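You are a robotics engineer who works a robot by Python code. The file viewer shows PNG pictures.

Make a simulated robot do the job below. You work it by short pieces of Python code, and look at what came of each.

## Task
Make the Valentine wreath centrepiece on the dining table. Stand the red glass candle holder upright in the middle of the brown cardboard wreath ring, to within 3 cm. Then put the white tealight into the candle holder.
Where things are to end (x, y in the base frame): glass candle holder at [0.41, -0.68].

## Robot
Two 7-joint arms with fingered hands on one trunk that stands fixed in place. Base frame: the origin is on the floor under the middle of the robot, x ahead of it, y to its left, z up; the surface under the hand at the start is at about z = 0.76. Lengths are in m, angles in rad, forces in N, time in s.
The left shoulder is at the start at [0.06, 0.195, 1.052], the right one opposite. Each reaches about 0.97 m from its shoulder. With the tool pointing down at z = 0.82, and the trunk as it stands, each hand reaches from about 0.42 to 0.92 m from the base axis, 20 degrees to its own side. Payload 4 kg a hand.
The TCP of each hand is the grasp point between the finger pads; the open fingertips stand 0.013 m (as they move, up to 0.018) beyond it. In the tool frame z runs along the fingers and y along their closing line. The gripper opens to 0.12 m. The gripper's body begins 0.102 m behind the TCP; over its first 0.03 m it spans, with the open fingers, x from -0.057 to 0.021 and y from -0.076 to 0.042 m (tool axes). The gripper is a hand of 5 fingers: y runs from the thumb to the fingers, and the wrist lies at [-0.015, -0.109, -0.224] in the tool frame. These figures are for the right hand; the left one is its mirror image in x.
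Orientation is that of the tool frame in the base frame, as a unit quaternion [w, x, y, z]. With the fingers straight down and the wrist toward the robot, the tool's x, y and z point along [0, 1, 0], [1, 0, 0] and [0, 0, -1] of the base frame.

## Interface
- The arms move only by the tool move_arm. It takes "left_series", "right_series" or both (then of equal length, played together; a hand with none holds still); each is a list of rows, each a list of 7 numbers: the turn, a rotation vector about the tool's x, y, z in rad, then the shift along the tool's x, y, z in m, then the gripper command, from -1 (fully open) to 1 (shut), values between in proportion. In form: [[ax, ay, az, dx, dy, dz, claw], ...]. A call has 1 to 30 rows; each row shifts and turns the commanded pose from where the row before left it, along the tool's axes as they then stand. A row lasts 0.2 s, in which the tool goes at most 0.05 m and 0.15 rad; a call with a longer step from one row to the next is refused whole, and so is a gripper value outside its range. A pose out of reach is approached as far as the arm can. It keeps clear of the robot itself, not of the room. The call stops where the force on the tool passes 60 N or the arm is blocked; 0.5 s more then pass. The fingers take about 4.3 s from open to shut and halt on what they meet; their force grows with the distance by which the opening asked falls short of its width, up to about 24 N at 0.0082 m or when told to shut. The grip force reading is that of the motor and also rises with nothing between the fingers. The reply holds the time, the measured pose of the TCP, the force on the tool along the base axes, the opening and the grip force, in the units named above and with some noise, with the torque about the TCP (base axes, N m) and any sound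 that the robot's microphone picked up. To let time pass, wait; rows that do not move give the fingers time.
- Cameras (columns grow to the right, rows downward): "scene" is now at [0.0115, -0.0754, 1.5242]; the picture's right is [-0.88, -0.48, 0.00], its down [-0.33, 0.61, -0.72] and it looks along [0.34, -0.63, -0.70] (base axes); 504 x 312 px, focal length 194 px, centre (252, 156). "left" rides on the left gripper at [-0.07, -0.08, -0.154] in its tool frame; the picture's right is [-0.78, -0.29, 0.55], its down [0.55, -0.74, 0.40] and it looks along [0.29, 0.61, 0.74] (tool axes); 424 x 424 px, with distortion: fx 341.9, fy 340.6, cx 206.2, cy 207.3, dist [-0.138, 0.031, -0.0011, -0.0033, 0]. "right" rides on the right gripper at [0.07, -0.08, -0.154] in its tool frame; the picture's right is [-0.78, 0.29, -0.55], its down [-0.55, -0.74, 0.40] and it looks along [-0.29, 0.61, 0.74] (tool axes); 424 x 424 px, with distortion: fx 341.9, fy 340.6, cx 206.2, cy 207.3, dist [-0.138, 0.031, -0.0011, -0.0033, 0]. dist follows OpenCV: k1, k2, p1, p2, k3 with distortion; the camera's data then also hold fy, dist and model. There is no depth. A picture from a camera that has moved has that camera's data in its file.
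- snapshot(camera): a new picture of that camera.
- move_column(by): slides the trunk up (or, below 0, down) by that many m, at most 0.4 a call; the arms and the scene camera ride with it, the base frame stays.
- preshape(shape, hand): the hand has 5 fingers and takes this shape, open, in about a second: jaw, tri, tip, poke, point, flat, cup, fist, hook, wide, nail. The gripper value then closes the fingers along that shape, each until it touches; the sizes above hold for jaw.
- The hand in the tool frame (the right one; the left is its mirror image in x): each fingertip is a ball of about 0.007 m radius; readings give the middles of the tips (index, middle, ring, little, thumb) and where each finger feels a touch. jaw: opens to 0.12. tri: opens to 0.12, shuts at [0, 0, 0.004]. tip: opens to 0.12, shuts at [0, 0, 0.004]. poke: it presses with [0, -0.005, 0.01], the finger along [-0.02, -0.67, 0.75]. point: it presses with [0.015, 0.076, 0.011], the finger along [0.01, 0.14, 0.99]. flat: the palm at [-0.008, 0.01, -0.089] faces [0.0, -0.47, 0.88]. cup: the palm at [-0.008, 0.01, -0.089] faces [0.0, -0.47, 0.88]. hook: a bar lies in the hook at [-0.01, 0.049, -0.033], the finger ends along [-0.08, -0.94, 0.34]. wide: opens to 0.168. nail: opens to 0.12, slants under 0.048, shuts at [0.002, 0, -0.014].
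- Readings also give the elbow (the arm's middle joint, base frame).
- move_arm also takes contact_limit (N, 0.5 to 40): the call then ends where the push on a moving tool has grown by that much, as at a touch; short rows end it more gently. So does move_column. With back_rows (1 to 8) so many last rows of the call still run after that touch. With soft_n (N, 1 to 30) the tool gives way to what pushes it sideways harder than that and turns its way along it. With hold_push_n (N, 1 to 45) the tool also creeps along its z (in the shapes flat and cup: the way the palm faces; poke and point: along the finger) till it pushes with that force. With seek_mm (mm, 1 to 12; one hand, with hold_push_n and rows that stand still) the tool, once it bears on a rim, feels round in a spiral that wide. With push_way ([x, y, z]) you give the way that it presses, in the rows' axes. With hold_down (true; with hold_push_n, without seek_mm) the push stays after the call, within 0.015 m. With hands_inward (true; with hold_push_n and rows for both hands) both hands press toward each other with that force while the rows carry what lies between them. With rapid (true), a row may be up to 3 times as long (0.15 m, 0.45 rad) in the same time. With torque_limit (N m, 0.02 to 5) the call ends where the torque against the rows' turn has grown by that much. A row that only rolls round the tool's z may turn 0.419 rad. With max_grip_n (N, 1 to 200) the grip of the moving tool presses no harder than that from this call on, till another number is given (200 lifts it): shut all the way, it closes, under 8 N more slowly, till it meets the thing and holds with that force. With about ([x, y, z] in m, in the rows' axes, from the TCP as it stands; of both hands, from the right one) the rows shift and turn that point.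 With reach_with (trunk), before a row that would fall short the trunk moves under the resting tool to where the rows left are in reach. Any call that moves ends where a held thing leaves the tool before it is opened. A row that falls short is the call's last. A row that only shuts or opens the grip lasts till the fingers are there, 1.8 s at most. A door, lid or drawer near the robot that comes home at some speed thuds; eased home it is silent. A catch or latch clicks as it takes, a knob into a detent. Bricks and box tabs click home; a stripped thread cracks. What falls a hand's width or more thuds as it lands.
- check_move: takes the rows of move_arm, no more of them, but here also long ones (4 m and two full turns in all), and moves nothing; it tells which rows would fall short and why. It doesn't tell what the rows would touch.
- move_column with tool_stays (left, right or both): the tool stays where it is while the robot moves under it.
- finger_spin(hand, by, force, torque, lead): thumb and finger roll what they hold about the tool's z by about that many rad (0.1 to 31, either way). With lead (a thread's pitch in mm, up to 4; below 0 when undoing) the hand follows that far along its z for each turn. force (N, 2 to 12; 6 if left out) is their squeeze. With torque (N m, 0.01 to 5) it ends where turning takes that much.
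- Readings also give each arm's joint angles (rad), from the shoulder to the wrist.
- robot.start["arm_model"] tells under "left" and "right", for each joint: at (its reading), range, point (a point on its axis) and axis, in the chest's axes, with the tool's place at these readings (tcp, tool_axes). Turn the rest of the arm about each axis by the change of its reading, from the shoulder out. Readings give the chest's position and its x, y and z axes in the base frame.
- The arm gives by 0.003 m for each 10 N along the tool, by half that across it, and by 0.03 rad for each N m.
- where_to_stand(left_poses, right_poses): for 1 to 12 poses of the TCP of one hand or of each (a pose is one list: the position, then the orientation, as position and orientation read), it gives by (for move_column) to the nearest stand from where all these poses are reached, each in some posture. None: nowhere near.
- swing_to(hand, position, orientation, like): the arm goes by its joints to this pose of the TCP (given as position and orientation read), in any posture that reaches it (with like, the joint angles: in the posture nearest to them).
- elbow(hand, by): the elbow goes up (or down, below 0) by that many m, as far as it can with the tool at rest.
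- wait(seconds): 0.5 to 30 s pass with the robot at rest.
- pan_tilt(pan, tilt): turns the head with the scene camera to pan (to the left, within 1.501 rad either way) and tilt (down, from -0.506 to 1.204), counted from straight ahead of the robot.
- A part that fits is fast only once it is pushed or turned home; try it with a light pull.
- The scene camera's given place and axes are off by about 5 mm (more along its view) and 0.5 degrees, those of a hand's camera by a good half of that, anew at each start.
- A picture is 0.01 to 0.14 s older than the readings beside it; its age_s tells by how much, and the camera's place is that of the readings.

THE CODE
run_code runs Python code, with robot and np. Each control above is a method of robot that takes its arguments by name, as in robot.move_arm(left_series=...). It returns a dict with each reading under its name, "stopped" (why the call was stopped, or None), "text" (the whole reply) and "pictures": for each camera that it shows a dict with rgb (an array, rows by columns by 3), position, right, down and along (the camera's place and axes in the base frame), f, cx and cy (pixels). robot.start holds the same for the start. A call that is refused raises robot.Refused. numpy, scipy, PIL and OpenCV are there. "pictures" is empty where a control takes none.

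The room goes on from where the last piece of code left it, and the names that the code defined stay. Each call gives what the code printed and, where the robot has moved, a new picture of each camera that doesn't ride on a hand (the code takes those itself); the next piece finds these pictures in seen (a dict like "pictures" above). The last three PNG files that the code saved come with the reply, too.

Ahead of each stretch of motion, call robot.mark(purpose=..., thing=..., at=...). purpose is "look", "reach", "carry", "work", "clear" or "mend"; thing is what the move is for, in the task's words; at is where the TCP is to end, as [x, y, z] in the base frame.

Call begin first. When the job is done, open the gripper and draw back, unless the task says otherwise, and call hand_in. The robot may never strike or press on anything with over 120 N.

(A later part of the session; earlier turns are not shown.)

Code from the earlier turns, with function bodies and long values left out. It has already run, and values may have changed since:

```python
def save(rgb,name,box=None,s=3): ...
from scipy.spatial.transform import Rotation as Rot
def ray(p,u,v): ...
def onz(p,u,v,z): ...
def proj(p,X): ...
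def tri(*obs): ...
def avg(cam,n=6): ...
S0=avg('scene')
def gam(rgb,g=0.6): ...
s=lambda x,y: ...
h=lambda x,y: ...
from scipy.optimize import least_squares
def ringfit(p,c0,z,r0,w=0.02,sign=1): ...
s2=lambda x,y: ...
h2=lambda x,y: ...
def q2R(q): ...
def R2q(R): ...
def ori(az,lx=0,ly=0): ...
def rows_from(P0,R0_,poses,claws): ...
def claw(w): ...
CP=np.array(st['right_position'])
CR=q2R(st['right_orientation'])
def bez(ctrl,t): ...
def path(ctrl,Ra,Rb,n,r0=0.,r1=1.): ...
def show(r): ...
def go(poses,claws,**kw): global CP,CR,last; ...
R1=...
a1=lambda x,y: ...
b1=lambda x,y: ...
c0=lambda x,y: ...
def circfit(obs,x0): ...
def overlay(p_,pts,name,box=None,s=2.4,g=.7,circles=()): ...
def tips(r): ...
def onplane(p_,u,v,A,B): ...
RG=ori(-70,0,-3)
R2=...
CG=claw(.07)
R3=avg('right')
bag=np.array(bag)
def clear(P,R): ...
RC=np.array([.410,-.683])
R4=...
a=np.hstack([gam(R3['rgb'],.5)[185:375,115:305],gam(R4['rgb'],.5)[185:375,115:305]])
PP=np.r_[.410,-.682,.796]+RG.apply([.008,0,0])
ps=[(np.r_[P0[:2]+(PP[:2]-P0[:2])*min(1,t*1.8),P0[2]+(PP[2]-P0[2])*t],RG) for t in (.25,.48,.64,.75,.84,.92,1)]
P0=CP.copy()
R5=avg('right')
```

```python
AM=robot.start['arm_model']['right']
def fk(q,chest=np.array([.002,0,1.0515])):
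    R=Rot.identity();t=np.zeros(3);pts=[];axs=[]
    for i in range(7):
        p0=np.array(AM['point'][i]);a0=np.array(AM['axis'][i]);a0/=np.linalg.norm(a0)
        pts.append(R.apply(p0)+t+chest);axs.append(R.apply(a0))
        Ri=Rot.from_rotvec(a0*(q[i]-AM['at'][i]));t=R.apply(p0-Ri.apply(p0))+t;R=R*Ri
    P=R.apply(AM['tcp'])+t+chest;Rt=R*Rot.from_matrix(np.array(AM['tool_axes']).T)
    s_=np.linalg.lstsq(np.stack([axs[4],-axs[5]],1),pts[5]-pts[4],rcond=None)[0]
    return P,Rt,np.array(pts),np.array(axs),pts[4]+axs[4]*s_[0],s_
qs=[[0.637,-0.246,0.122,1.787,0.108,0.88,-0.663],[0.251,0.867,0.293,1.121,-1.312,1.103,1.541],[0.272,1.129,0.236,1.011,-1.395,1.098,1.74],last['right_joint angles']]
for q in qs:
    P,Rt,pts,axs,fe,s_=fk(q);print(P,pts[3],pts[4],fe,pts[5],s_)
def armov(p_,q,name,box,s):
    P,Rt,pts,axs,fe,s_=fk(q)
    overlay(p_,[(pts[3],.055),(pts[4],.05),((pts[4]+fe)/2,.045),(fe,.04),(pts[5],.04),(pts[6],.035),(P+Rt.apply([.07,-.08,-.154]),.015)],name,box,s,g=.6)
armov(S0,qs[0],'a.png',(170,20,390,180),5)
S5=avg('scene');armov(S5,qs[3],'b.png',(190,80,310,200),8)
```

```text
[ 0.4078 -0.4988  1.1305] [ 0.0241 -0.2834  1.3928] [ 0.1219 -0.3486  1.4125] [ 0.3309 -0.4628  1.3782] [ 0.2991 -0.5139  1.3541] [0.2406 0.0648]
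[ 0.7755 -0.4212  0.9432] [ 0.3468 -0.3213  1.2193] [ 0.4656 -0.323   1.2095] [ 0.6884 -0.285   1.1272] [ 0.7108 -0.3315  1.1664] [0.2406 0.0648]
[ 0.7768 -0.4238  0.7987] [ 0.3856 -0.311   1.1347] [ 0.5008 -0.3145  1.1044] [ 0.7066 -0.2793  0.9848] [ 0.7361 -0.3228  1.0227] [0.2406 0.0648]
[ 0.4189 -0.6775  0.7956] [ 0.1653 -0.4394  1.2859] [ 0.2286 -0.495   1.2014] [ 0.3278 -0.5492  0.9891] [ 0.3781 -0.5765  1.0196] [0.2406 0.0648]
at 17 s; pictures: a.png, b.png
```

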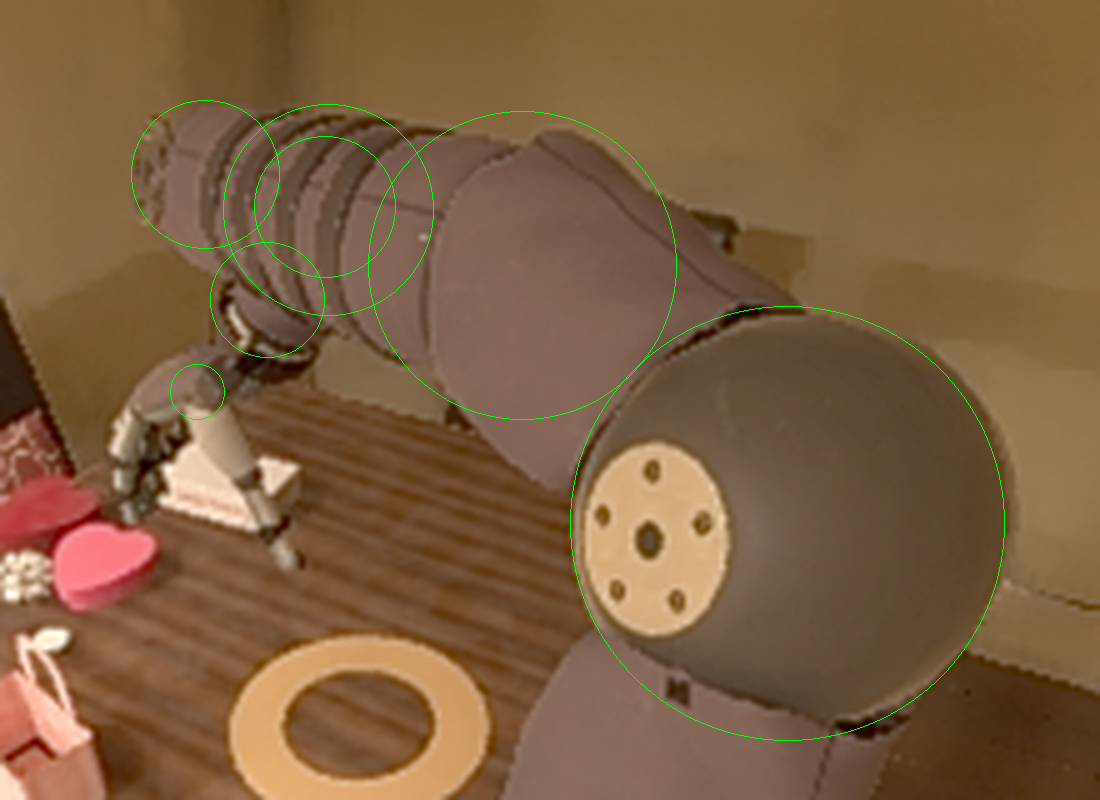

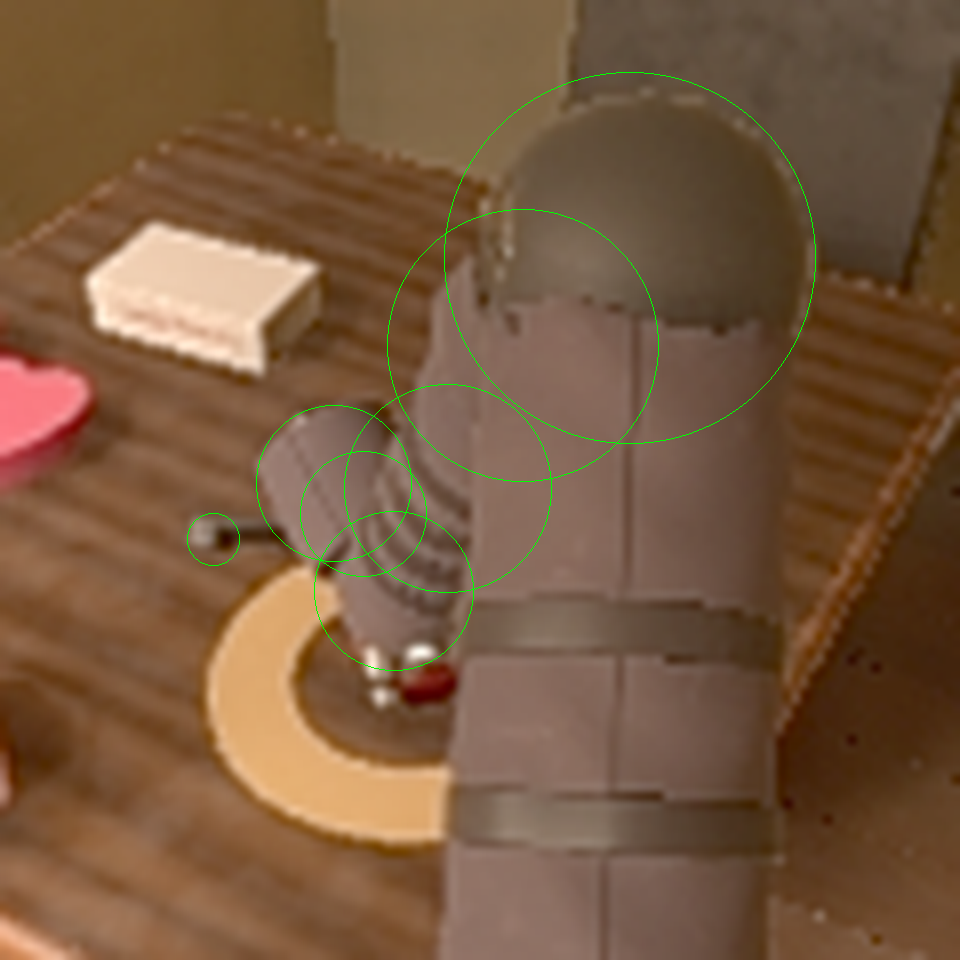

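```python
lo_=np.array(AM['range'])[:,0];hi_=np.array(AM['range'])[:,1]
def ik(P,R,q0,q3=.2,chest=np.array([.002,0,1.049])):
    def res(q):
        Pf,Rf,*_=fk(q,chest);return np.r_[Pf-P,.3*(Rf*R.inv()).as_rotvec(),.01*(q[2]-q3)]
    f=least_squares(res,np.clip(q0,lo_+1e-3,hi_-1e-3),bounds=(lo_,hi_),max_nfev=60);return f.x,np.linalg.norm(f.fun[:6])
def armclear(q,chest=np.array([.002,0,1.049])):
    P,Rt,pts,axs,fe,s_=fk(q,chest)
    sp=[(pts[4]+(fe-pts[4])*t,.048-.008*t) for t in np.linspace(0,1,14)]+[(pts[5],.042),((pts[5]+fe)/2,.04),(pts[6],.04)]
    cam=P+Rt.apply([.07,-.08,-.154])
    return round(min(np.linalg.norm(bag-c,axis=1).min()-r_ for c,r_ in sp),3),round(np.linalg.norm(bag-cam,axis=1).min()-.02,3)
TL=np.array([.795,-.613,.776])
for az in (15,0,-15,-30,-45):
    for lx,ly in ((-7,0),(-10,0),(-7,8),(-7,-8),(-4,-15),(-4,12)):
        R=ori(az,lx,ly);q,e=ik(TL,R,[.5,1.2,.2,.7,0,1,0])
        print(az,lx,ly,np.round(q,2),round(e,4),armclear(q) if e<.001 else '')
```

```text
15 -7 0 [ 0.75  1.41  1.47  0.39 -1.23  0.9  -0.82] 0.0376 
15 -10 0 [ 0.77  1.41  1.48  0.38 -1.19  0.87 -0.86] 0.0333 
15 -7 8 [ 0.78  1.43  1.64  0.39 -1.31  0.98 -0.79] 0.0568 
15 -7 -8 [ 0.71  1.37  1.2   0.38 -1.05  0.79 -0.85] 0.0192 
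15 -4 -15 [ 0.64  1.34  0.84  0.36 -0.84  0.71 -0.84] 0.0093 
15 -4 12 [ 0.78  1.43  1.68  0.39 -1.36  1.04 -0.74] 0.0708 
0 -7 0 [ 0.7   1.37  1.1   0.38 -1.05  0.74 -0.51] 0.017 
0 -10 0 [ 0.7   1.35  0.99  0.36 -0.86  0.69 -0.59] 0.0116 
0 -7 8 [ 0.76  1.4   1.39  0.39 -1.2   0.83 -0.52] 0.0315 
0 -7 -8 [ 0.59  1.33  0.59  0.34 -0.66  0.63 -0.55] 0.0049 
0 -4 -15 [ 0.51  1.34  0.3   0.32 -0.55  0.6  -0.49] 0.0012 
0 -4 12 [ 0.76  1.41  1.49  0.39 -1.29  0.9  -0.48] 0.045 
-15 -7 0 [ 0.57  1.33  0.48  0.34 -0.66  0.6  -0.19] 0.0035 
-15 -10 0 [ 0.54  1.27  0.2   0.43 -0.31  0.49 -0.28] 0.0 (np.float64(0.024), np.float64(0.012))
-15 -7 8 [ 0.68  1.35  0.91  0.37 -0.92  0.67 -0.21] 0.011 
-15 -7 -8 [ 0.52  1.24  0.2   0.58 -0.72  0.44  0.05] 0.0 (np.float64(-0.004), np.float64(0.018))
-15 -4 -15 [ 0.49  1.27  0.2   0.56 -0.96  0.51  0.19] 0.0 (np.float64(-0.008), np.float64(0.028))
-15 -4 12 [ 0.72  1.38  1.17  0.38 -1.15  0.75 -0.17] 0.0224 
-30 -7 0 [ 0.54  1.22  0.2   0.65 -0.93  0.44  0.52] 0.0 (np.float64(-0.015), np.float64(0.039))
-30 -10 0 [ 0.58  1.15  0.2   0.84 -1.26  0.31  0.86] 0.0 (np.float64(-0.029), np.float64(0.032))
-30 -7 8 [ 0.54  1.28  0.2   0.46 -0.5   0.5   0.17] 0.0 (np.float64(0.012), np.float64(0.032))
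-30 -7 -8 [ 0.52  1.23  0.2   0.7  -1.24  0.49  0.75] 0.0 (np.float64(-0.02), np.float64(0.046))
-30 -4 -15 [ 0.47  1.39  0.29  0.39 -1.24  0.69  0.54] 0.0027 
-30 -4 12 [ 0.62  1.34  0.61  0.36 -0.83  0.63  0.17] 0.0058 
-45 -7 0 [ 0.52  1.23  0.2   0.69 -1.3   0.56  1.07] 0.0 (np.float64(-0.02), np.float64(0.068))
-45 -10 0 [ 0.55  1.18  0.2   0.84 -1.55  0.5   1.32] 0.0 (np.float64(-0.028), np.float64(0.06))
-45 -7 8 [ 0.57  1.17  0.2   0.8  -1.25  0.41  1.11] 0.0 (np.float64(-0.031), np.float64(0.053))
-45 -7 -8 [ 0.45  1.39  0.23  0.39 -1.29  0.73  0.89] 0.0011 
-45 -4 -15 [ 0.45  1.41  0.36  0.39 -1.48  0.84  0.87] 0.0167 
-45 -4 12 [ 0.55  1.23  0.2   0.62 -0.88  0.47  0.78] 0.0 (np.float64(-0.011), np.float64(0.054))
at 17 s; pictures: none, as the robot has not moved
```

```python
import time
P0s=np.array(AM['point']);A0s=np.array(AM['axis']);A0s/=np.linalg.norm(A0s,axis=1)[:,None];AT=np.array(AM['at']);TA=np.array(AM['tool_axes']).T
KK=[np.array([[0,-a[2],a[1]],[a[2],0,-a[0]],[-a[1],a[0],0]]) for a in A0s];K2=[k@k for k in KK]
def fkf(q,chest):
    R=np.eye(3);t=chest.copy();pts=np.zeros((7,3));ax=np.zeros((7,3))
    for i in range(7):
        pts[i]=R@P0s[i]+t;ax[i]=R@A0s[i];d=q[i]-AT[i];Ri=np.eye(3)+np.sin(d)*KK[i]+(1-np.cos(d))*K2[i]
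        t=R@(P0s[i]-Ri@P0s[i])+t;R=R@Ri
    return R@np.array(AM['tcp'])+t,R@TA,pts,ax
def ikf(P,R,q0,q3,chest):
    q=np.array(q0,float);q[2]=q3;M=R.as_matrix();idx=[0,1,3,4,5,6]
    for it in range(40):
        Pf,Rf,pts,ax=fkf(q,chest);E=M@Rf.T
        e=np.r_[P-Pf,.15*np.array([E[2,1]-E[1,2],E[0,2]-E[2,0],E[1,0]-E[0,1]])]
        if np.linalg.norm(e)<1e-4: break
        J=np.vstack([np.cross(ax,Pf-pts).T,.3*ax.T])[:,idx]
        dq=np.linalg.solve(J.T@J+1e-5*np.eye(6),J.T@e);q[idx]+=dq*min(1,.3/abs(dq).max())
    return q,np.linalg.norm(e)
t0=time.time();res=[]
for dz in (0,.06,.11):
  ch=np.array([.002,0,1.049+dz])
  for az in (-30,-15,0,15,30,45,60):
    for lx in (0,-4,-8):
      for ly in range(-40,16,4):
        q,e=ikf(TL,ori(az,lx,ly),[.5,1.2,.2,.8,-.3,.6,-.3],.2,ch)
        if e<3e-4 and q[3]>.47 and q[5]>.15:
            c=armclear(q,ch);res.append((min(c),dz,az,lx,ly,c,np.round(q,2)))
print(time.time()-t0)
for dz in (0,.06,.11):
    for x in sorted([x for x in res if x[1]==dz],key=lambda x:-x[0])[:14]: print(x[1:5],[float(c) for c in x[5]],x[6])
    print()
```

```text
4.280544757843018
(0, 45, -8, -40) [0.069, 0.064] [ 0.65  1.2   0.2   0.51  0.54  0.61 -2.15]
(0, 45, -4, -40) [0.062, 0.06] [ 0.62  1.19  0.2   0.53  0.42  0.58 -2.07]
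(0, 45, 0, -40) [0.053, 0.056] [ 0.6   1.19  0.2   0.55  0.29  0.56 -1.98]
(0, 30, -8, -32) [0.045, 0.029] [ 0.6   1.16  0.2   0.61  0.25  0.43 -1.64]
(0, 30, -4, -32) [0.035, 0.024] [ 0.57  1.18  0.2   0.6   0.07  0.44 -1.49]
(0, 30, -8, -36) [0.036, 0.023] [ 0.6   1.12  0.2   0.72  0.31  0.31 -1.75]
(0, 30, 0, -32) [0.027, 0.02] [ 0.54  1.2   0.2   0.57 -0.1   0.48 -1.37]
(0, 30, -4, -36) [0.023, 0.02] [ 0.57  1.13  0.2   0.73  0.07  0.31 -1.54]
(0, 30, 0, -36) [0.012, 0.016] [ 0.55  1.14  0.2   0.73 -0.16  0.32 -1.34]
(0, 30, -4, -40) [0.011, 0.015] [ 0.58  1.1   0.2   0.82  0.09  0.19 -1.59]
(0, -15, -8, -4) [0.01, 0.015] [ 0.53  1.27  0.2   0.47 -0.5   0.49 -0.14]
(0, -30, -8, 8) [0.007, 0.03] [ 0.55  1.23  0.2   0.57 -0.56  0.42  0.23]
(0, 15, -8, -24) [0.017, 0.002] [ 0.56  1.17  0.2   0.66 -0.18  0.34 -0.98]
(0, 15, -4, -24) [0.016, -0.002] [ 0.53  1.21  0.2   0.57 -0.3   0.44 -0.88]

(0.06, 30, -8, -36) [0.042, 0.023] [ 0.62  1.27  0.2   0.56  0.39  0.33 -1.86]
(0.06, 30, -4, -36) [0.029, 0.02] [ 0.59  1.28  0.2   0.58  0.16  0.32 -1.65]
(0.06, 30, 0, -36) [0.018, 0.016] [ 0.56  1.29  0.2   0.58 -0.07  0.33 -1.45]
(0.06, 30, -4, -40) [0.02, 0.015] [ 0.59  1.24  0.2   0.67  0.23  0.21 -1.77]
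(0.06, 30, 0, -40) [0.004, 0.012] [ 0.57  1.24  0.2   0.72 -0.14  0.18 -1.43]
(0.06, 15, -8, -24) [0.023, 0.002] [ 0.56  1.33  0.2   0.48 -0.1   0.36 -1.09]
(0.06, -15, -8, -36) [-0.005, 0.008] [ 0.55  1.37  0.2   0.75 -2.07  0.56  1.07]
(0.06, 15, -8, -28) [-0.0, -0.005] [ 0.57  1.26  0.2   0.7  -0.33  0.17 -0.89]
(0.06, 15, -4, -28) [-0.001, -0.009] [ 0.55  1.29  0.2   0.63 -0.49  0.26 -0.76]
(0.06, 15, 0, -40) [-0.012, -0.01] [ 0.67  1.25  0.2   0.9  -2.34  0.15  0.88]
(0.06, -15, -4, -32) [-0.013, 0.012] [ 0.51  1.41  0.2   0.61 -1.72  0.53  0.74]
(0.06, -15, -4, -28) [-0.013, 0.013] [ 0.52  1.4   0.2   0.61 -1.6   0.49  0.67]
(0.06, -15, -8, -32) [-0.013, 0.007] [ 0.56  1.34  0.2   0.77 -2.01  0.51  1.06]
(0.06, 0, 0, -28) [-0.014, -0.002] [ 0.52  1.36  0.2   0.61 -1.21  0.38  0.1 ]

(0.11, 30, -4, -40) [0.024, 0.015] [ 0.6   1.4   0.2   0.47  0.29  0.26 -1.85]
(0.11, 30, 0, -40) [0.011, 0.012] [ 0.57  1.4   0.2   0.5   0.    0.24 -1.59]
(0.11, -15, -8, -32) [-0.013, 0.006] [ 0.56  1.53  0.2   0.53 -1.95  0.46  0.96]
(0.11, 0, -8, -28) [-0.015, -0.01] [ 0.67  1.4   0.2   0.72 -2.19  0.16  1.06]
(0.11, 0, 0, -40) [-0.017, -0.016] [ 0.58  1.49  0.2   0.61 -1.97  0.38  0.69]
(0.11, 0, -8, -32) [-0.019, -0.01] [ 0.67  1.4   0.2   0.73 -2.38  0.22  1.21]
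(0.11, -15, -8, -28) [-0.022, 0.005] [ 0.57  1.5   0.2   0.56 -1.87  0.41  0.94]
(0.11, 0, 0, -36) [-0.022, -0.016] [ 0.56  1.49  0.2   0.56 -1.74  0.35  0.5 ]
(0.11, -15, -8, -20) [-0.026, 0.011] [ 0.57  1.48  0.2   0.54 -1.56  0.32  0.71]
(0.11, 0, -4, -28) [-0.029, -0.009] [ 0.59  1.44  0.2   0.62 -1.56  0.24  0.45]
(0.11, -15, -8, -24) [-0.03, 0.007] [ 0.58  1.48  0.2   0.57 -1.76  0.36  0.87]
(0.11, 0, -8, -36) [-0.031, -0.011] [ 0.67  1.41  0.2   0.74 -2.49  0.28  1.28]
(0.11, 0, -4, -40) [-0.033, -0.015] [ 0.63  1.44  0.2   0.7  -2.29  0.36  1.03]
(0.11, 0, -8, -40) [-0.036, -0.011] [ 0.66  1.42  0.2   0.74 -2.56  0.36  1.31]
at 17 s; pictures: none, as the robot has not moved
```

```python
ch=np.array([.002,0,1.049]);res=[]
for az in range(-70,11,10):
    for lx in (-3,-6,-9):
      for ly in range(-20,25,4):
        q,e=ikf(TL,ori(az,lx,ly),[.6,1.2,.2,.8,-3.1,-.5,3.0],.2,ch)
        if e<3e-4 and q[3]>.42 and q[5]<-.1:
            q=(q+np.pi)%(2*np.pi)-np.pi
            ok=bool((q>lo_+.05).all() and (q<hi_-.05).all())
            T=ori(az,lx,ly).apply([[.006,.023,.005],[-.011,.023,.005],[0,-.0245,.004]])[:,2]
            c=armclear(q,ch);print(az,lx,ly,[float(x) for x in c],np.round(q,2),ok,np.round((T-T.min())*1000,1))
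```

```text
-70 -3 24 [0.013, 0.065] [ 0.65  1.19  0.2   0.53  2.24 -0.51 -2.  ] True [6.9 0.  2.9]
-70 -6 20 [0.0, 0.07] [ 0.62  1.21  0.2   0.5   2.11 -0.57 -1.93] True [6.1 0.3 0. ]
-70 -6 24 [0.003, 0.06] [ 0.64  1.17  0.2   0.59  2.09 -0.47 -1.86] True [6.9 0.  0.4]
-70 -9 16 [-0.01, 0.076] [ 0.58  1.23  0.2   0.46  1.99 -0.63 -1.88] True [8.1 3.5 0. ]
-70 -9 20 [-0.01, 0.065] [ 0.61  1.18  0.2   0.56  1.96 -0.54 -1.79] True [8.5 2.8 0. ]
-70 -9 24 [-0.008, 0.055] [ 0.63  1.15  0.2   0.63  1.92 -0.45 -1.71] True [8.9 2.1 0. ]
-60 -3 20 [0.031, 0.062] [ 0.68  1.24  0.2   0.43  2.5  -0.52 -2.42] True [5.8 0.  2.2]
-60 -3 24 [0.037, 0.055] [ 0.71  1.2   0.2   0.53  2.57 -0.43 -2.43] True [6.9 0.  2.9]
-60 -6 16 [0.016, 0.064] [ 0.64  1.23  0.2   0.44  2.32 -0.54 -2.3 ] True [5.7 1.  0. ]
-60 -6 20 [0.022, 0.055] [ 0.68  1.2   0.2   0.53  2.37 -0.45 -2.29] True [6.1 0.3 0. ]
-60 -6 24 [0.028, 0.048] [ 0.71  1.17  0.2   0.61  2.44 -0.36 -2.32] True [6.9 0.  0.4]
-60 -9 12 [0.001, 0.068] [ 0.61  1.23  0.2   0.44  2.15 -0.57 -2.19] True [7.7 4.2 0. ]
-60 -9 16 [0.006, 0.058] [ 0.64  1.19  0.2   0.53  2.17 -0.48 -2.16] True [8.1 3.5 0. ]
-60 -9 20 [0.012, 0.049] [ 0.67  1.16  0.2   0.6   2.21 -0.39 -2.15] True [8.5 2.8 0. ]
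-60 -9 24 [0.02, 0.041] [ 0.7   1.14  0.2   0.66  2.27 -0.3  -2.16] True [8.9 2.1 0. ]
-50 -3 24 [0.063, 0.05] [ 0.74  1.25  0.2   0.48  2.95 -0.44 -2.93] False [6.9 0.  2.9]
-50 -6 16 [0.038, 0.05] [ 0.69  1.24  0.2   0.45  2.63 -0.47 -2.71] True [5.7 1.  0. ]
-50 -6 20 [0.047, 0.045] [ 0.73  1.22  0.2   0.53  2.75 -0.4  -2.79] True [6.1 0.3 0. ]
-50 -6 24 [0.056, 0.042] [ 0.76  1.2   0.2   0.61  2.93 -0.32 -2.92] False [6.9 0.  0.4]
-50 -9 12 [0.021, 0.05] [ 0.67  1.22  0.2   0.49  2.41 -0.45 -2.55] True [7.7 4.2 0. ]
-50 -9 16 [0.029, 0.043] [ 0.7   1.19  0.2   0.56  2.52 -0.38 -2.61] True [8.1 3.5 0. ]
-50 -9 20 [0.039, 0.037] [ 0.73  1.18  0.2   0.62  2.67 -0.3  -2.72] True [8.5 2.8 0. ]
-50 -9 24 [0.049, 0.034] [ 0.77  1.16  0.2   0.7   2.91 -0.22 -2.91] False [8.9 2.1 0. ]
-40 -6 20 [0.073, 0.04] [ 0.75  1.29  0.2   0.42  3.12 -0.47  3.01] False [6.1 0.3 0. ]
-40 -6 24 [0.084, 0.042] [ 0.77  1.28  0.2   0.47 -3.   -0.45  2.89] False [6.9 0.  0.4]
-40 -9 8 [0.033, 0.04] [ 0.68  1.25  0.2   0.44  2.63 -0.46 -2.93] True [7.3 4.9 0. ]
-40 -9 12 [0.044, 0.035] [ 0.71  1.23  0.2   0.5   2.79 -0.41 -3.03] False [7.7 4.2 0. ]
-40 -9 16 [0.055, 0.032] [ 0.74  1.22  0.2   0.55  2.97 -0.36  3.11] False [8.1 3.5 0. ]
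-40 -9 20 [0.067, 0.032] [ 0.77  1.21  0.2   0.61 -3.09 -0.32  2.93] False [8.5 2.8 0. ]
-40 -9 24 [0.079, 0.035] [ 0.79  1.21  0.2   0.67 -2.83 -0.29  2.72] False [8.9 2.1 0. ]
-10 -9 -20 [0.006, 0.003] [ 0.64  1.22  0.2   0.51  2.5  -0.39  2.86] True [ 4.5 10.2  0. ]
-10 -9 -16 [0.019, 0.01] [ 0.67  1.24  0.2   0.49  2.69 -0.4   2.71] True [4.8 9.5 0. ]
-10 -9 -12 [0.034, 0.007] [ 0.68  1.26  0.2   0.45  2.86 -0.44  2.57] False [5.2 8.7 0. ]
0 -6 -20 [0.028, -0.004] [ 0.67  1.26  0.2   0.45  2.87 -0.45  2.36] False [2.  7.8 0. ]
0 -9 -20 [0.026, -0.009] [ 0.7   1.2   0.2   0.6   2.93 -0.32  2.32] False [ 4.5 10.2  0. ]
0 -9 -16 [0.041, -0.009] [ 0.71  1.24  0.2   0.53  3.08 -0.39  2.22] False [4.8 9.5 0. ]
10 -6 -20 [0.049, -0.005] [ 0.7   1.28  0.2   0.44 -3.11 -0.5   1.95] False [2.  7.8 0. ]
10 -9 -20 [0.049, -0.002] [ 0.73  1.22  0.2   0.62 -2.95 -0.37  1.81] False [ 4.5 10.2  0. ]
10 -9 -16 [0.061, 0.006] [ 0.72  1.3   0.2   0.43 -2.95 -0.53  1.85] False [4.8 9.5 0. ]
at 17 s; pictures: none, as the robot has not moved
```

```python
for a,b in [((238,450),(325,212)),((265,420),(378,165)),((332,365),(453,98)),((310,500),(440,297)),((383,468),(518,255)),((392,425),(522,180)),((166,428),(220,188))]:
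    print(tri((R1,*h(*a)),(R2,*h(*b))))
for az in (30,34,38,42):
    for lx in (-2,-5):
        for ly in (-31,-34,-37,-40):
            out=[]
            for q3 in (0,.2,.5):
                q,e=ikf(TL,ori(az,lx,ly),[.5,1.2,.2,.8,.2,.5,-1.6],q3,ch)
                out.append(armclear(q,ch)[0] if e<3e-4 else -1)
            if e<3e-4: print(az,lx,ly,np.array(out),armclear(q,ch)[1],np.round(q,2))
```

```text
(array([ 0.8933, -0.494 ,  0.7829]), [0.0008, 0.0008])
(array([ 0.8938, -0.502 ,  0.8019]), [0.0006, 0.0006])
(array([ 0.904 , -0.5433,  0.8083]), [0.0004, 0.0004])
(array([ 0.8576, -0.5107,  0.7829]), [0.0009, 0.0009])
(array([ 0.8561, -0.5527,  0.7851]), [0.0, 0.0])
(array([ 0.872 , -0.56  ,  0.7995]), [0.0022, 0.0022])
(array([ 0.9162, -0.4757,  0.7739]), [0.0007, 0.0007])
30 -2 -31 [0.038 0.034 0.024] 0.024 [ 0.66  1.19  0.5   0.67 -0.46  0.44 -1.21]
30 -2 -34 [0.03  0.024 0.007] 0.02 [ 0.69  1.14  0.5   0.81 -0.6   0.32 -1.1 ]
30 -2 -37 [ 0.023  0.013 -0.016] 0.017 [ 0.72  1.12  0.5   0.95 -0.9   0.19 -0.83]
30 -2 -40 [ 0.017  0.002 -0.009] 0.014 [ 0.81  1.12  0.5   1.07 -1.74  0.08 -0.06]
30 -5 -31 [0.044 0.04  0.029] 0.027 [ 0.68  1.17  0.5   0.69 -0.35  0.41 -1.3 ]
30 -5 -34 [0.038 0.031 0.014] 0.023 [ 0.7   1.14  0.5   0.82 -0.45  0.29 -1.23]
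30 -5 -37 [ 0.032  0.023 -0.009] 0.02 [ 0.73  1.11  0.5   0.95 -0.71  0.16 -1.  ]
30 -5 -40 [0.026 0.015 0.029] 0.016 [ 0.87  1.15  0.5   1.03 -2.33 -0.02  0.51]
34 -2 -31 [0.048 0.045 0.039] 0.035 [ 0.65  1.22  0.5   0.55 -0.31  0.55 -1.41]
34 -2 -34 [0.042 0.037 0.026] 0.031 [ 0.68  1.17  0.5   0.7  -0.37  0.41 -1.38]
34 -2 -37 [0.036 0.029 0.012] 0.028 [ 0.7   1.13  0.5   0.83 -0.45  0.3  -1.31]
34 -2 -40 [ 0.031  0.022 -0.007] 0.025 [ 0.73  1.11  0.5   0.95 -0.65  0.18 -1.14]
34 -5 -31 [0.055 0.052 0.045] 0.038 [ 0.67  1.21  0.5   0.57 -0.21  0.52 -1.49]
34 -5 -34 [0.049 0.045 0.034] 0.034 [ 0.69  1.16  0.5   0.7  -0.23  0.4  -1.49]
34 -5 -37 [0.044 0.038 0.023] 0.031 [ 0.71  1.13  0.5   0.81 -0.27  0.29 -1.48]
34 -5 -40 [0.04  0.033 0.009] 0.028 [ 0.73  1.11  0.5   0.9  -0.34  0.19 -1.43]
38 -2 -31 [-1.    -1.     0.053] 0.046 [ 0.61  1.3   0.5   0.35 -0.21  0.69 -1.57]
38 -2 -34 [0.052 0.049 0.042] 0.043 [ 0.67  1.2   0.5   0.59 -0.23  0.52 -1.57]
38 -2 -37 [0.047 0.043 0.032] 0.04 [ 0.69  1.16  0.5   0.72 -0.24  0.4  -1.57]
38 -2 -40 [0.043 0.037 0.022] 0.037 [ 0.71  1.13  0.5   0.82 -0.26  0.3  -1.58]
38 -5 -31 [-1.     0.055  0.059] 0.05 [ 0.64  1.27  0.5   0.4  -0.12  0.66 -1.63]
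38 -5 -34 [0.059 0.057 0.05 ] 0.046 [ 0.68  1.2   0.5   0.59 -0.11  0.52 -1.65]
38 -5 -37 [0.054 0.052 0.042] 0.043 [ 0.71  1.16  0.5   0.7  -0.1   0.41 -1.69]
38 -5 -40 [0.049 0.047 0.034] 0.04 [ 0.73  1.13  0.5   0.79 -0.08  0.31 -1.74]
42 -2 -34 [0.054 0.058 0.056] 0.054 [ 0.65  1.26  0.5   0.44 -0.14  0.65 -1.71]
42 -2 -37 [0.057 0.055 0.048] 0.051 [ 0.69  1.19  0.5   0.61 -0.12  0.52 -1.74]
42 -2 -40 [0.052 0.05  0.04 ] 0.049 [ 0.71  1.15  0.5   0.72 -0.1   0.41 -1.79]
42 -5 -34 [0.06  0.063 0.064] 0.058 [ 0.67  1.25  0.5   0.44 -0.04  0.65 -1.77]
42 -5 -37 [0.063 0.063 0.057] 0.055 [ 0.7   1.19  0.5   0.59 -0.01  0.53 -1.82]
42 -5 -40 [0.057 0.057 0.051] 0.052 [ 0.72  1.16  0.5   0.69  0.04  0.43 -1.89]
at 17 s; pictures: none, as the robot has not moved
```

```python
RT=ori(38,-3,-35)
HV=np.array([.787,-.610,.845])
def sim(ps,q0,q3s,extra=None):
    q=np.array(q0)
    for (P,R),q3 in zip(ps,q3s):
        q,e=ikf(P,R,q,q3,ch);print(P,np.round(q,2),round(e,4),[float(x) for x in armclear(q,ch)],extra(P,R) if extra else '')
ps=path([CP,CP+[.005,0,.17],[.50,-.69,.98],[.76,-.625,.95],HV],CR,RT,28,.16,.97)
tp=np.array([[.006,.064,.005],[-.011,.064,.005],[-.028,.065,0],[-.043,.066,-.018],[0,-.064,.002]])
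sim(ps,last['right_joint angles'],np.linspace(.06,.3,28),lambda P,R:round(np.linalg.norm(P+R.apply(tp)-[.41,-.682,.803],axis=1).min()-.051,3))
rows=rows_from(CP,CR,ps,[claw(.114)]*28);a=np.array(rows);print(np.linalg.norm(a[:,:3],axis=1).max(),np.linalg.norm(a[:,3:6],axis=1).max())
print(robot.check_move(right_series=rows_from(CP,CR,ps+[(TL,RT)],[-1]*29))['text'])
```

```text
[ 0.4176 -0.679   0.7999] [ 0.97  0.42  0.06  1.99 -2.05  0.44  2.13] 0.0 [0.214, 0.148] 0.013
[ 0.4181 -0.679   0.8086] [ 0.97  0.4   0.07  1.99 -2.01  0.44  2.09] 0.0 [0.215, 0.148] 0.013
[ 0.4189 -0.6791  0.8198] [ 0.97  0.38  0.08  2.   -1.95  0.44  2.04] 0.0 [0.216, 0.149] 0.015
[ 0.4205 -0.6792  0.8333] [ 0.96  0.36  0.09  2.   -1.88  0.45  1.98] 0.0 [0.218, 0.151] 0.019
[ 0.4232 -0.6793  0.8487] [ 0.94  0.33  0.1   1.99 -1.8   0.46  1.9 ] 0.0 [0.22, 0.154] 0.026
[ 0.4276 -0.6794  0.8657] [ 0.92  0.31  0.1   1.98 -1.71  0.47  1.82] 0.0 [0.222, 0.158] 0.036
[ 0.4345 -0.6794  0.8836] [ 0.91  0.28  0.11  1.97 -1.67  0.47  1.74] 0.0 [0.225, 0.161] 0.048
[ 0.445  -0.679   0.9013] [ 0.91  0.26  0.12  1.97 -1.68  0.44  1.67] 0.0 [0.227, 0.164] 0.06
[ 0.4598 -0.6781  0.9175] [ 0.9   0.25  0.13  1.95 -1.7   0.41  1.59] 0.0 [0.226, 0.164] 0.072
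[ 0.4787 -0.6764  0.9304] [ 0.88  0.25  0.14  1.93 -1.72  0.38  1.52] 0.0 [0.222, 0.162] 0.084
[ 0.5005 -0.6739  0.9396] [ 0.87  0.26  0.15  1.89 -1.75  0.35  1.46] 0.0 [0.215, 0.157] 0.094
[ 0.5241 -0.6707  0.9453] [ 0.86  0.29  0.16  1.86 -1.8   0.31  1.41] 0.0 [0.206, 0.15] 0.104
[ 0.5485 -0.667   0.948 ] [ 0.85  0.32  0.17  1.82 -1.85  0.28  1.36] 0.0 [0.195, 0.141] 0.114
[ 0.5732 -0.6627  0.9484] [ 0.84  0.35  0.18  1.77 -1.91  0.23  1.31] 0.0 [0.184, 0.131] 0.125
[ 0.5978 -0.6582  0.9468] [ 0.83  0.4   0.18  1.72 -1.96  0.19  1.26] 0.0 [0.173, 0.12] 0.137
[ 0.622  -0.6534  0.9435] [ 0.83  0.44  0.19  1.67 -2.    0.14  1.2 ] 0.0 [0.163, 0.108] 0.151
[ 0.6455 -0.6484  0.9388] [ 0.82  0.49  0.2   1.61 -2.02  0.09  1.11] 0.0 [0.153, 0.097] 0.165
[ 0.668  -0.6434  0.9329] [ 0.8   0.54  0.21  1.55 -1.94  0.05  0.94] 0.0 [0.143, 0.086] 0.18
[ 0.6893 -0.6384  0.9259] [ 0.75  0.59  0.22  1.5  -1.57  0.05  0.49] 0.0 [0.123, 0.075] 0.195
[ 0.7092 -0.6336  0.9178] [ 0.66  0.65  0.23  1.35 -0.66  0.14 -0.47] 0.0 [0.124, 0.066] 0.211
[ 0.7272 -0.6289  0.9089] [ 0.63  0.71  0.24  1.21 -0.31  0.22 -0.91] 0.0 [0.115, 0.058] 0.226
[ 0.7432 -0.6246  0.8992] [ 0.62  0.77  0.25  1.09 -0.14  0.3  -1.16] 0.0 [0.105, 0.051] 0.24
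[ 0.7569 -0.6206  0.8889] [ 0.62  0.83  0.26  0.99 -0.05  0.36 -1.33] 0.0 [0.096, 0.046] 0.252
[ 0.7679 -0.6172  0.8784] [ 0.61  0.89  0.26  0.9   0.01  0.42 -1.46] 0.0 [0.087, 0.044] 0.263
[ 0.7762 -0.6144  0.8681] [ 0.61  0.93  0.27  0.83  0.04  0.47 -1.56] 0.0 [0.08, 0.044] 0.271
[ 0.7819 -0.6123  0.8586] [ 0.61  0.98  0.28  0.77  0.06  0.51 -1.63] 0.0 [0.074, 0.045] 0.277
[ 0.7853 -0.6109  0.8507] [ 0.61  1.    0.29  0.75  0.05  0.51 -1.63] 0.0001 [0.068, 0.043] 0.279
[ 0.787 -0.61   0.845] [ 0.61  1.01  0.3   0.74  0.04  0.51 -1.63] 0.0 [0.065, 0.042] 0.28
0.11662658014808318 0.02508390278597029
every row is in reach
right fingertips at the last pose, as now bent (base frame): [[0.828, -0.585, 0.77], [0.838, -0.595, 0.78], [0.841, -0.605, 0.793], [0.843, -0.609, 0.814], [0.762, -0.642, 0.77]]
at 17 s; pictures: scene
```

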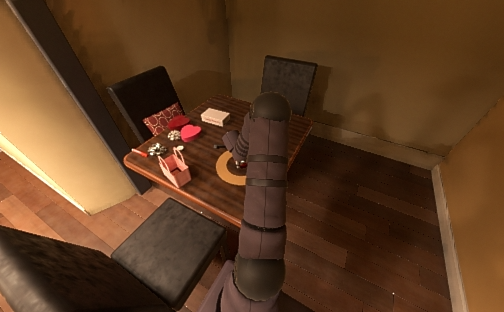

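```python
def path2(ctrl,fR,n):
    ts=np.linspace(0,1,400);pts=np.array([bez(ctrl,t) for t in ts])
    L=np.r_[0,np.cumsum(np.linalg.norm(np.diff(pts,axis=0),axis=1))]
    u=np.arange(1,n+1)/n; e=0.3*u+0.7*(3*u**2-2*u**3)
    return [(np.array([np.interp(x*L[-1],L,pts[:,k]) for k in range(3)]),fR(x)) for x in e]
def ramp(x,a,b):
    t=float(np.clip((x-a)/(b-a),0,1));return .6*t+.4*(3*t*t-2*t**3)
fR=lambda x:ori(-70+108*ramp(x,.14,.93),-3*ramp(x,.5,1),-3-32*ramp(x,.5,1))
ps=path2([CP,CP+[.005,0,.17],[.50,-.69,.98],[.76,-.625,.95],HV],fR,26)
sim(ps,last['right_joint angles'],np.linspace(.06,.3,26),lambda P,R:round(np.linalg.norm(P+R.apply(tp)-[.41,-.682,.803],axis=1).min()-.051,3))
a=np.array(rows_from(CP,CR,ps,[-1]*26));print(np.linalg.norm(a[:,:3],axis=1).max(),np.linalg.norm(a[:,3:6],axis=1).max())
print(robot.check_move(right_series=rows_from(CP,CR,ps+[(TL,RT)],[-1]*27))['text'])
```

```text
[ 0.4177 -0.679   0.8013] [ 0.97  0.42  0.06  1.99 -2.04  0.44  2.13] 0.0 [0.214, 0.148] 0.013
[ 0.4183 -0.679   0.8117] [ 0.97  0.4   0.07  1.99 -2.    0.44  2.08] 0.0 [0.215, 0.148] 0.013
[ 0.4194 -0.6791  0.8247] [ 0.96  0.37  0.08  2.   -1.93  0.45  2.02] 0.0 [0.216, 0.15] 0.016
[ 0.4216 -0.6792  0.8401] [ 0.95  0.35  0.09  1.99 -1.85  0.45  1.95] 0.0 [0.219, 0.152] 0.022
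[ 0.4252 -0.6794  0.8574] [ 0.93  0.32  0.1   1.99 -1.76  0.46  1.86] 0.0 [0.221, 0.156] 0.031
[ 0.4313 -0.6794  0.8762] [ 0.92  0.29  0.11  1.97 -1.67  0.46  1.75] 0.0 [0.226, 0.162] 0.043
[ 0.4409 -0.6792  0.8952] [ 0.91  0.27  0.12  1.95 -1.58  0.43  1.6 ] 0.0 [0.231, 0.169] 0.057
[ 0.4551 -0.6785  0.913 ] [ 0.88  0.26  0.13  1.91 -1.45  0.4   1.41] 0.0 [0.235, 0.175] 0.072
[ 0.474  -0.6769  0.9277] [ 0.86  0.27  0.14  1.85 -1.3   0.38  1.19] 0.0001 [0.236, 0.179] 0.086
[ 0.4966 -0.6744  0.9383] [ 0.82  0.29  0.15  1.77 -1.11  0.37  0.92] 0.0 [0.231, 0.18] 0.099
[ 0.5213 -0.6711  0.9448] [ 0.79  0.33  0.16  1.67 -0.89  0.38  0.6 ] 0.0 [0.226, 0.18] 0.11
[ 0.5471 -0.6672  0.9479] [ 0.76  0.38  0.17  1.55 -0.64  0.41  0.25] 0.0 [0.226, 0.178] 0.12
[ 0.5732 -0.6627  0.9484] [ 0.74  0.45  0.18  1.41 -0.41  0.48 -0.07] 0.0 [0.221, 0.174] 0.131
[ 0.5992 -0.6579  0.9466] [ 0.71  0.51  0.18  1.3  -0.33  0.53 -0.29] 0.0 [0.211, 0.164] 0.143
[ 0.6247 -0.6528  0.943 ] [ 0.69  0.57  0.19  1.2  -0.27  0.57 -0.49] 0.0 [0.2, 0.153] 0.156
[ 0.6495 -0.6476  0.9379] [ 0.67  0.63  0.2   1.12 -0.22  0.59 -0.67] 0.0 [0.188, 0.139] 0.171
[ 0.6731 -0.6423  0.9314] [ 0.65  0.68  0.21  1.05 -0.18  0.6  -0.84] 0.0 [0.175, 0.126] 0.187
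[ 0.6953 -0.637   0.9236] [ 0.63  0.73  0.22  0.98 -0.14  0.61 -1.  ] 0.0 [0.16, 0.112] 0.203
[ 0.7157 -0.6319  0.9148] [ 0.62  0.78  0.23  0.92 -0.09  0.61 -1.16] 0.0 [0.146, 0.098] 0.22
[ 0.7341 -0.6271  0.905 ] [ 0.62  0.84  0.24  0.86 -0.04  0.61 -1.3 ] 0.0 [0.131, 0.085] 0.236
[ 0.75   -0.6226  0.8944] [ 0.61  0.88  0.25  0.8   0.01  0.62 -1.43] 0.0 [0.117, 0.074] 0.25
[ 0.7632 -0.6187  0.8832] [ 0.61  0.93  0.26  0.75  0.04  0.62 -1.53] 0.0 [0.104, 0.065] 0.262
[ 0.7734 -0.6154  0.872 ] [ 0.61  0.97  0.27  0.72  0.06  0.61 -1.59] 0.0 [0.092, 0.057] 0.27
[ 0.7804 -0.6129  0.8613] [ 0.61  0.99  0.28  0.73  0.05  0.57 -1.61] 0.0 [0.08, 0.048] 0.276
[ 0.7848 -0.6111  0.852 ] [ 0.61  1.    0.29  0.73  0.05  0.53 -1.62] 0.0 [0.071, 0.044] 0.279
[ 0.787 -0.61   0.845] [ 0.61  1.01  0.3   0.74  0.04  0.51 -1.63] 0.0001 [0.065, 0.042] 0.28
0.15495721815138544 0.026517855707035853
every row is in reach
right fingertips at the last pose, as now bent (base frame): [[0.828, -0.585, 0.771], [0.838, -0.595, 0.781], [0.841, -0.605, 0.794], [0.843, -0.609, 0.815], [0.762, -0.642, 0.77]]
at 17 s; pictures: scene
```

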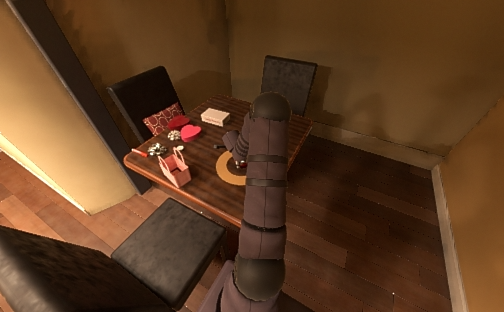

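```python
robot.mark(purpose='clear',thing='red glass candle holder',at=CP.tolist())
r=go([(CP,CR)],claw(.108))
assert r['stopped'] is None and r['right_gripper_width']>.1
ps=path2([CP,CP+[.005,0,.17],[.50,-.69,.98],[.76,-.625,.95],HV],fR,28)
robot.mark(purpose='reach',thing='white tealight',at=HV.tolist())
r=go(ps,-1)
R6=avg('right'); overlay(R6,[],'a.png',circles=[([.795,-.613,.778],.019)])
S6=avg('scene'); save(gam(S6['rgb'],.8),'b.png',(110,70,290,230),6)
```

```text
err [ 0.0007 -0.0009  0.0007] [ 0.002   0.0003 -0.0001]
stopped None
time_s 18.1
right_position [0.4181, -0.6799, 0.7946]
right_orientation [0.003, 0.984, 0.174, -0.026]
right_contact_force [0.0, -0.8, 0.6]
right_mean force [-0.01, 0.03, -0.42]
right_moment [0.02, 0.03, -0.02]
right_gripper_width 0.109
right_finger_force 0.2
right_shape jaw
right_fingertips [[0.005, 0.0614, 0.0047], [-0.0121, 0.0606, 0.0053], [-0.0263, 0.0607, -0.0002], [-0.0427, 0.0639, -0.0149], [-0.0003, -0.0626, 0.0034]]
right_joint angles [0.977, 0.436, 0.056, 1.984, -2.084, 0.44, 2.162]
right_elbow [0.1671, -0.4411, 1.289]
chest position [0.0014, -0.0015, 1.0526]
EXTRA left_mean force [0.28, -0.03, -0.13]
EXTRA right joints allow a turn about the tool's z of [2.443, -6.109]
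err [0.0004 0.0014 0.002 ] [-0.0023  0.0039  0.001 ]
stopped None
time_s 24.2
right_position [0.7874, -0.6086, 0.847]
right_orientation [0.28, 0.424, 0.854, -0.111]
right_contact_force [-0.6, -0.5, 0.0]
right_moment [-0.02, -0.02, 0.02]
right_gripper_width 0.1155
right_finger_force 0.1
right_shape jaw
right_fingertips [[0.0063, 0.0677, 0.0049], [-0.0107, 0.0666, 0.0053], [-0.0279, 0.0669, 0.0002], [-0.0424, 0.0656, -0.0161], [0.0, -0.0675, 0.0005]]
right_joint angles [0.92, 1.107, 0.995, 0.988, -1.042, 0.485, -1.044]
right_elbow [0.2827, -0.4661, 1.1031]
chest position [0.0022, -0.0013, 1.0522]
EXTRA right joints allow a turn about the tool's z of [0.175, -0.349]
at 24 s; pictures: scene, a.png, b.png
```

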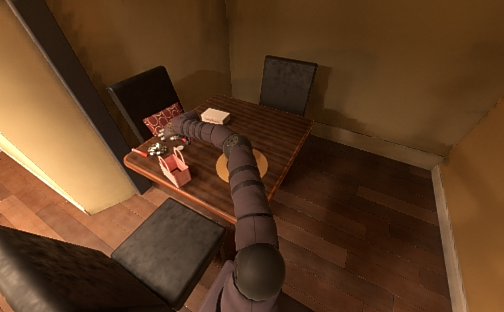

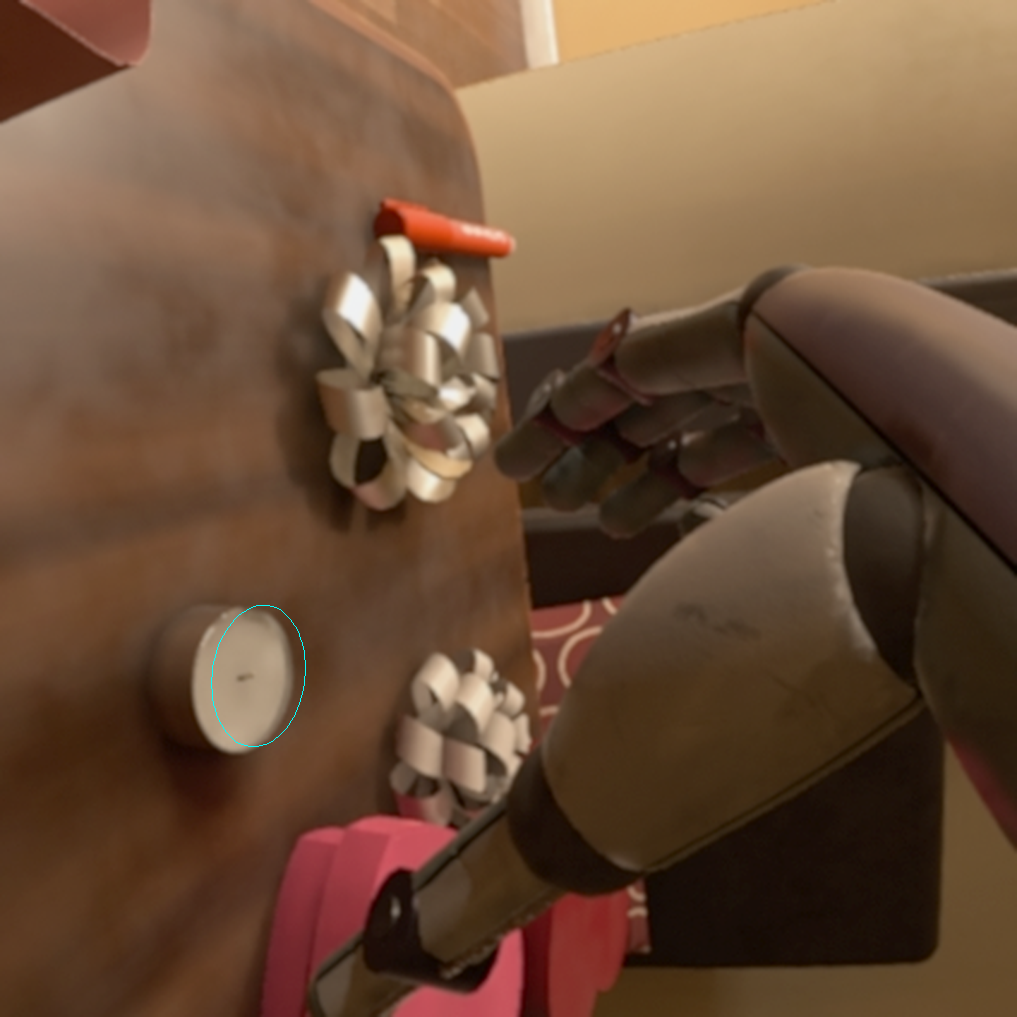

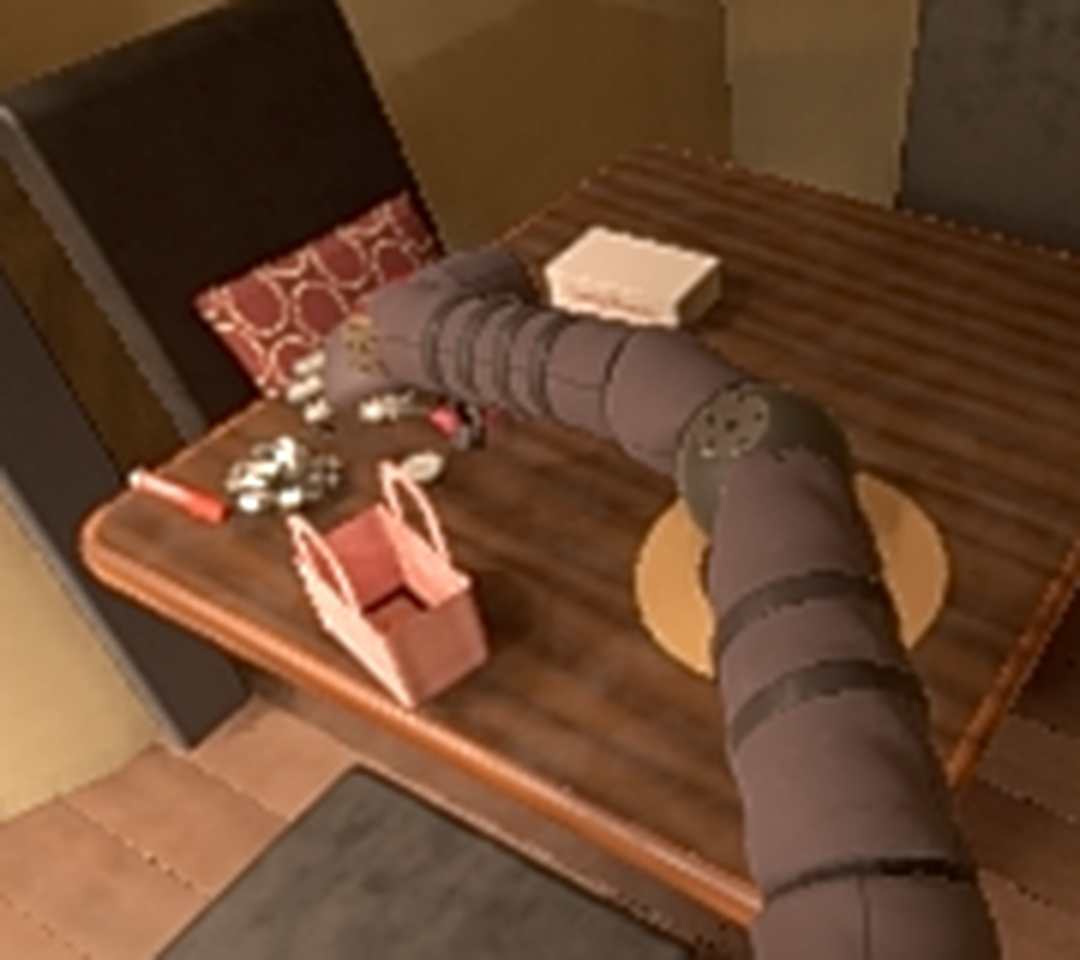

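```python
qn=last['right_joint angles'];print(armclear(qn,ch),fkf(np.array(qn),ch)[0])
for az,lx,ly in ((38,-3,-35),(40,-3,-33),(42,-3,-34),(42,-3,-36)):
  for q3 in (.8,1.,1.2,1.5):
    q,e=ikf(np.array([.794,-.614,.772]),ori(az,lx,ly),qn,q3,ch);print(az,lx,ly,q3,np.round(q,2),round(e,4),[float(x) for x in armclear(q,ch)])
save(gam(R6['rgb'],.6),'a.png',(50,240,135,325),12)
save(gam(R6['rgb'],.6),'b.png',(120,70,230,220),7)
save(gam(R1['rgb'],.7),'c.png',(195,160,295,240),10)
```

```text
(np.float64(0.063), np.float64(0.039)) [ 0.7874 -0.608   0.8457]
38 -3 -35 0.8 [ 0.81  1.21  0.8   0.76 -0.67  0.44 -1.36] 0.0 [0.028, 0.044]
38 -3 -35 1.0 [ 0.88  1.26  1.    0.83 -1.01  0.46 -1.19] 0.0 [0.021, 0.044]
38 -3 -35 1.2 [ 0.94  1.34  1.2   0.86 -1.29  0.53 -1.09] 0.0001 [0.017, 0.044]
38 -3 -35 1.5 [ 0.98  1.47  1.5   0.88 -1.62  0.66 -1.05] 0.0 [0.016, 0.044]
40 -3 -33 0.8 [ 0.75  1.26  0.8   0.59 -0.54  0.58 -1.51] 0.0 [0.046, 0.052]
40 -3 -33 1.0 [ 0.83  1.28  1.    0.67 -0.83  0.58 -1.39] 0.0 [0.04, 0.052]
40 -3 -33 1.2 [ 0.88  1.34  1.2   0.73 -1.11  0.61 -1.28] 0.0 [0.035, 0.052]
40 -3 -33 1.5 [ 0.93  1.45  1.5   0.76 -1.46  0.71 -1.2 ] 0.0 [0.033, 0.052]
42 -3 -34 0.8 [ 0.75  1.26  0.8   0.57 -0.49  0.6  -1.59] 0.0 [0.05, 0.057]
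42 -3 -34 1.0 [ 0.83  1.29  1.    0.66 -0.78  0.59 -1.47] 0.0001 [0.044, 0.057]
42 -3 -34 1.2 [ 0.88  1.34  1.2   0.72 -1.06  0.62 -1.36] 0.0 [0.04, 0.057]
42 -3 -34 1.5 [ 0.93  1.45  1.5   0.76 -1.42  0.71 -1.27] 0.0001 [0.036, 0.057]
42 -3 -36 0.8 [ 0.79  1.23  0.8   0.68 -0.52  0.51 -1.57] 0.0 [0.043, 0.055]
42 -3 -36 1.0 [ 0.87  1.27  1.    0.76 -0.83  0.51 -1.42] 0.0 [0.036, 0.055]
42 -3 -36 1.2 [ 0.93  1.33  1.2   0.81 -1.13  0.55 -1.29] 0.0001 [0.03, 0.055]
42 -3 -36 1.5 [ 0.97  1.46  1.5   0.84 -1.49  0.67 -1.22] 0.0 [0.028, 0.055]
at 24 s; pictures: a.png, b.png, c.png
```

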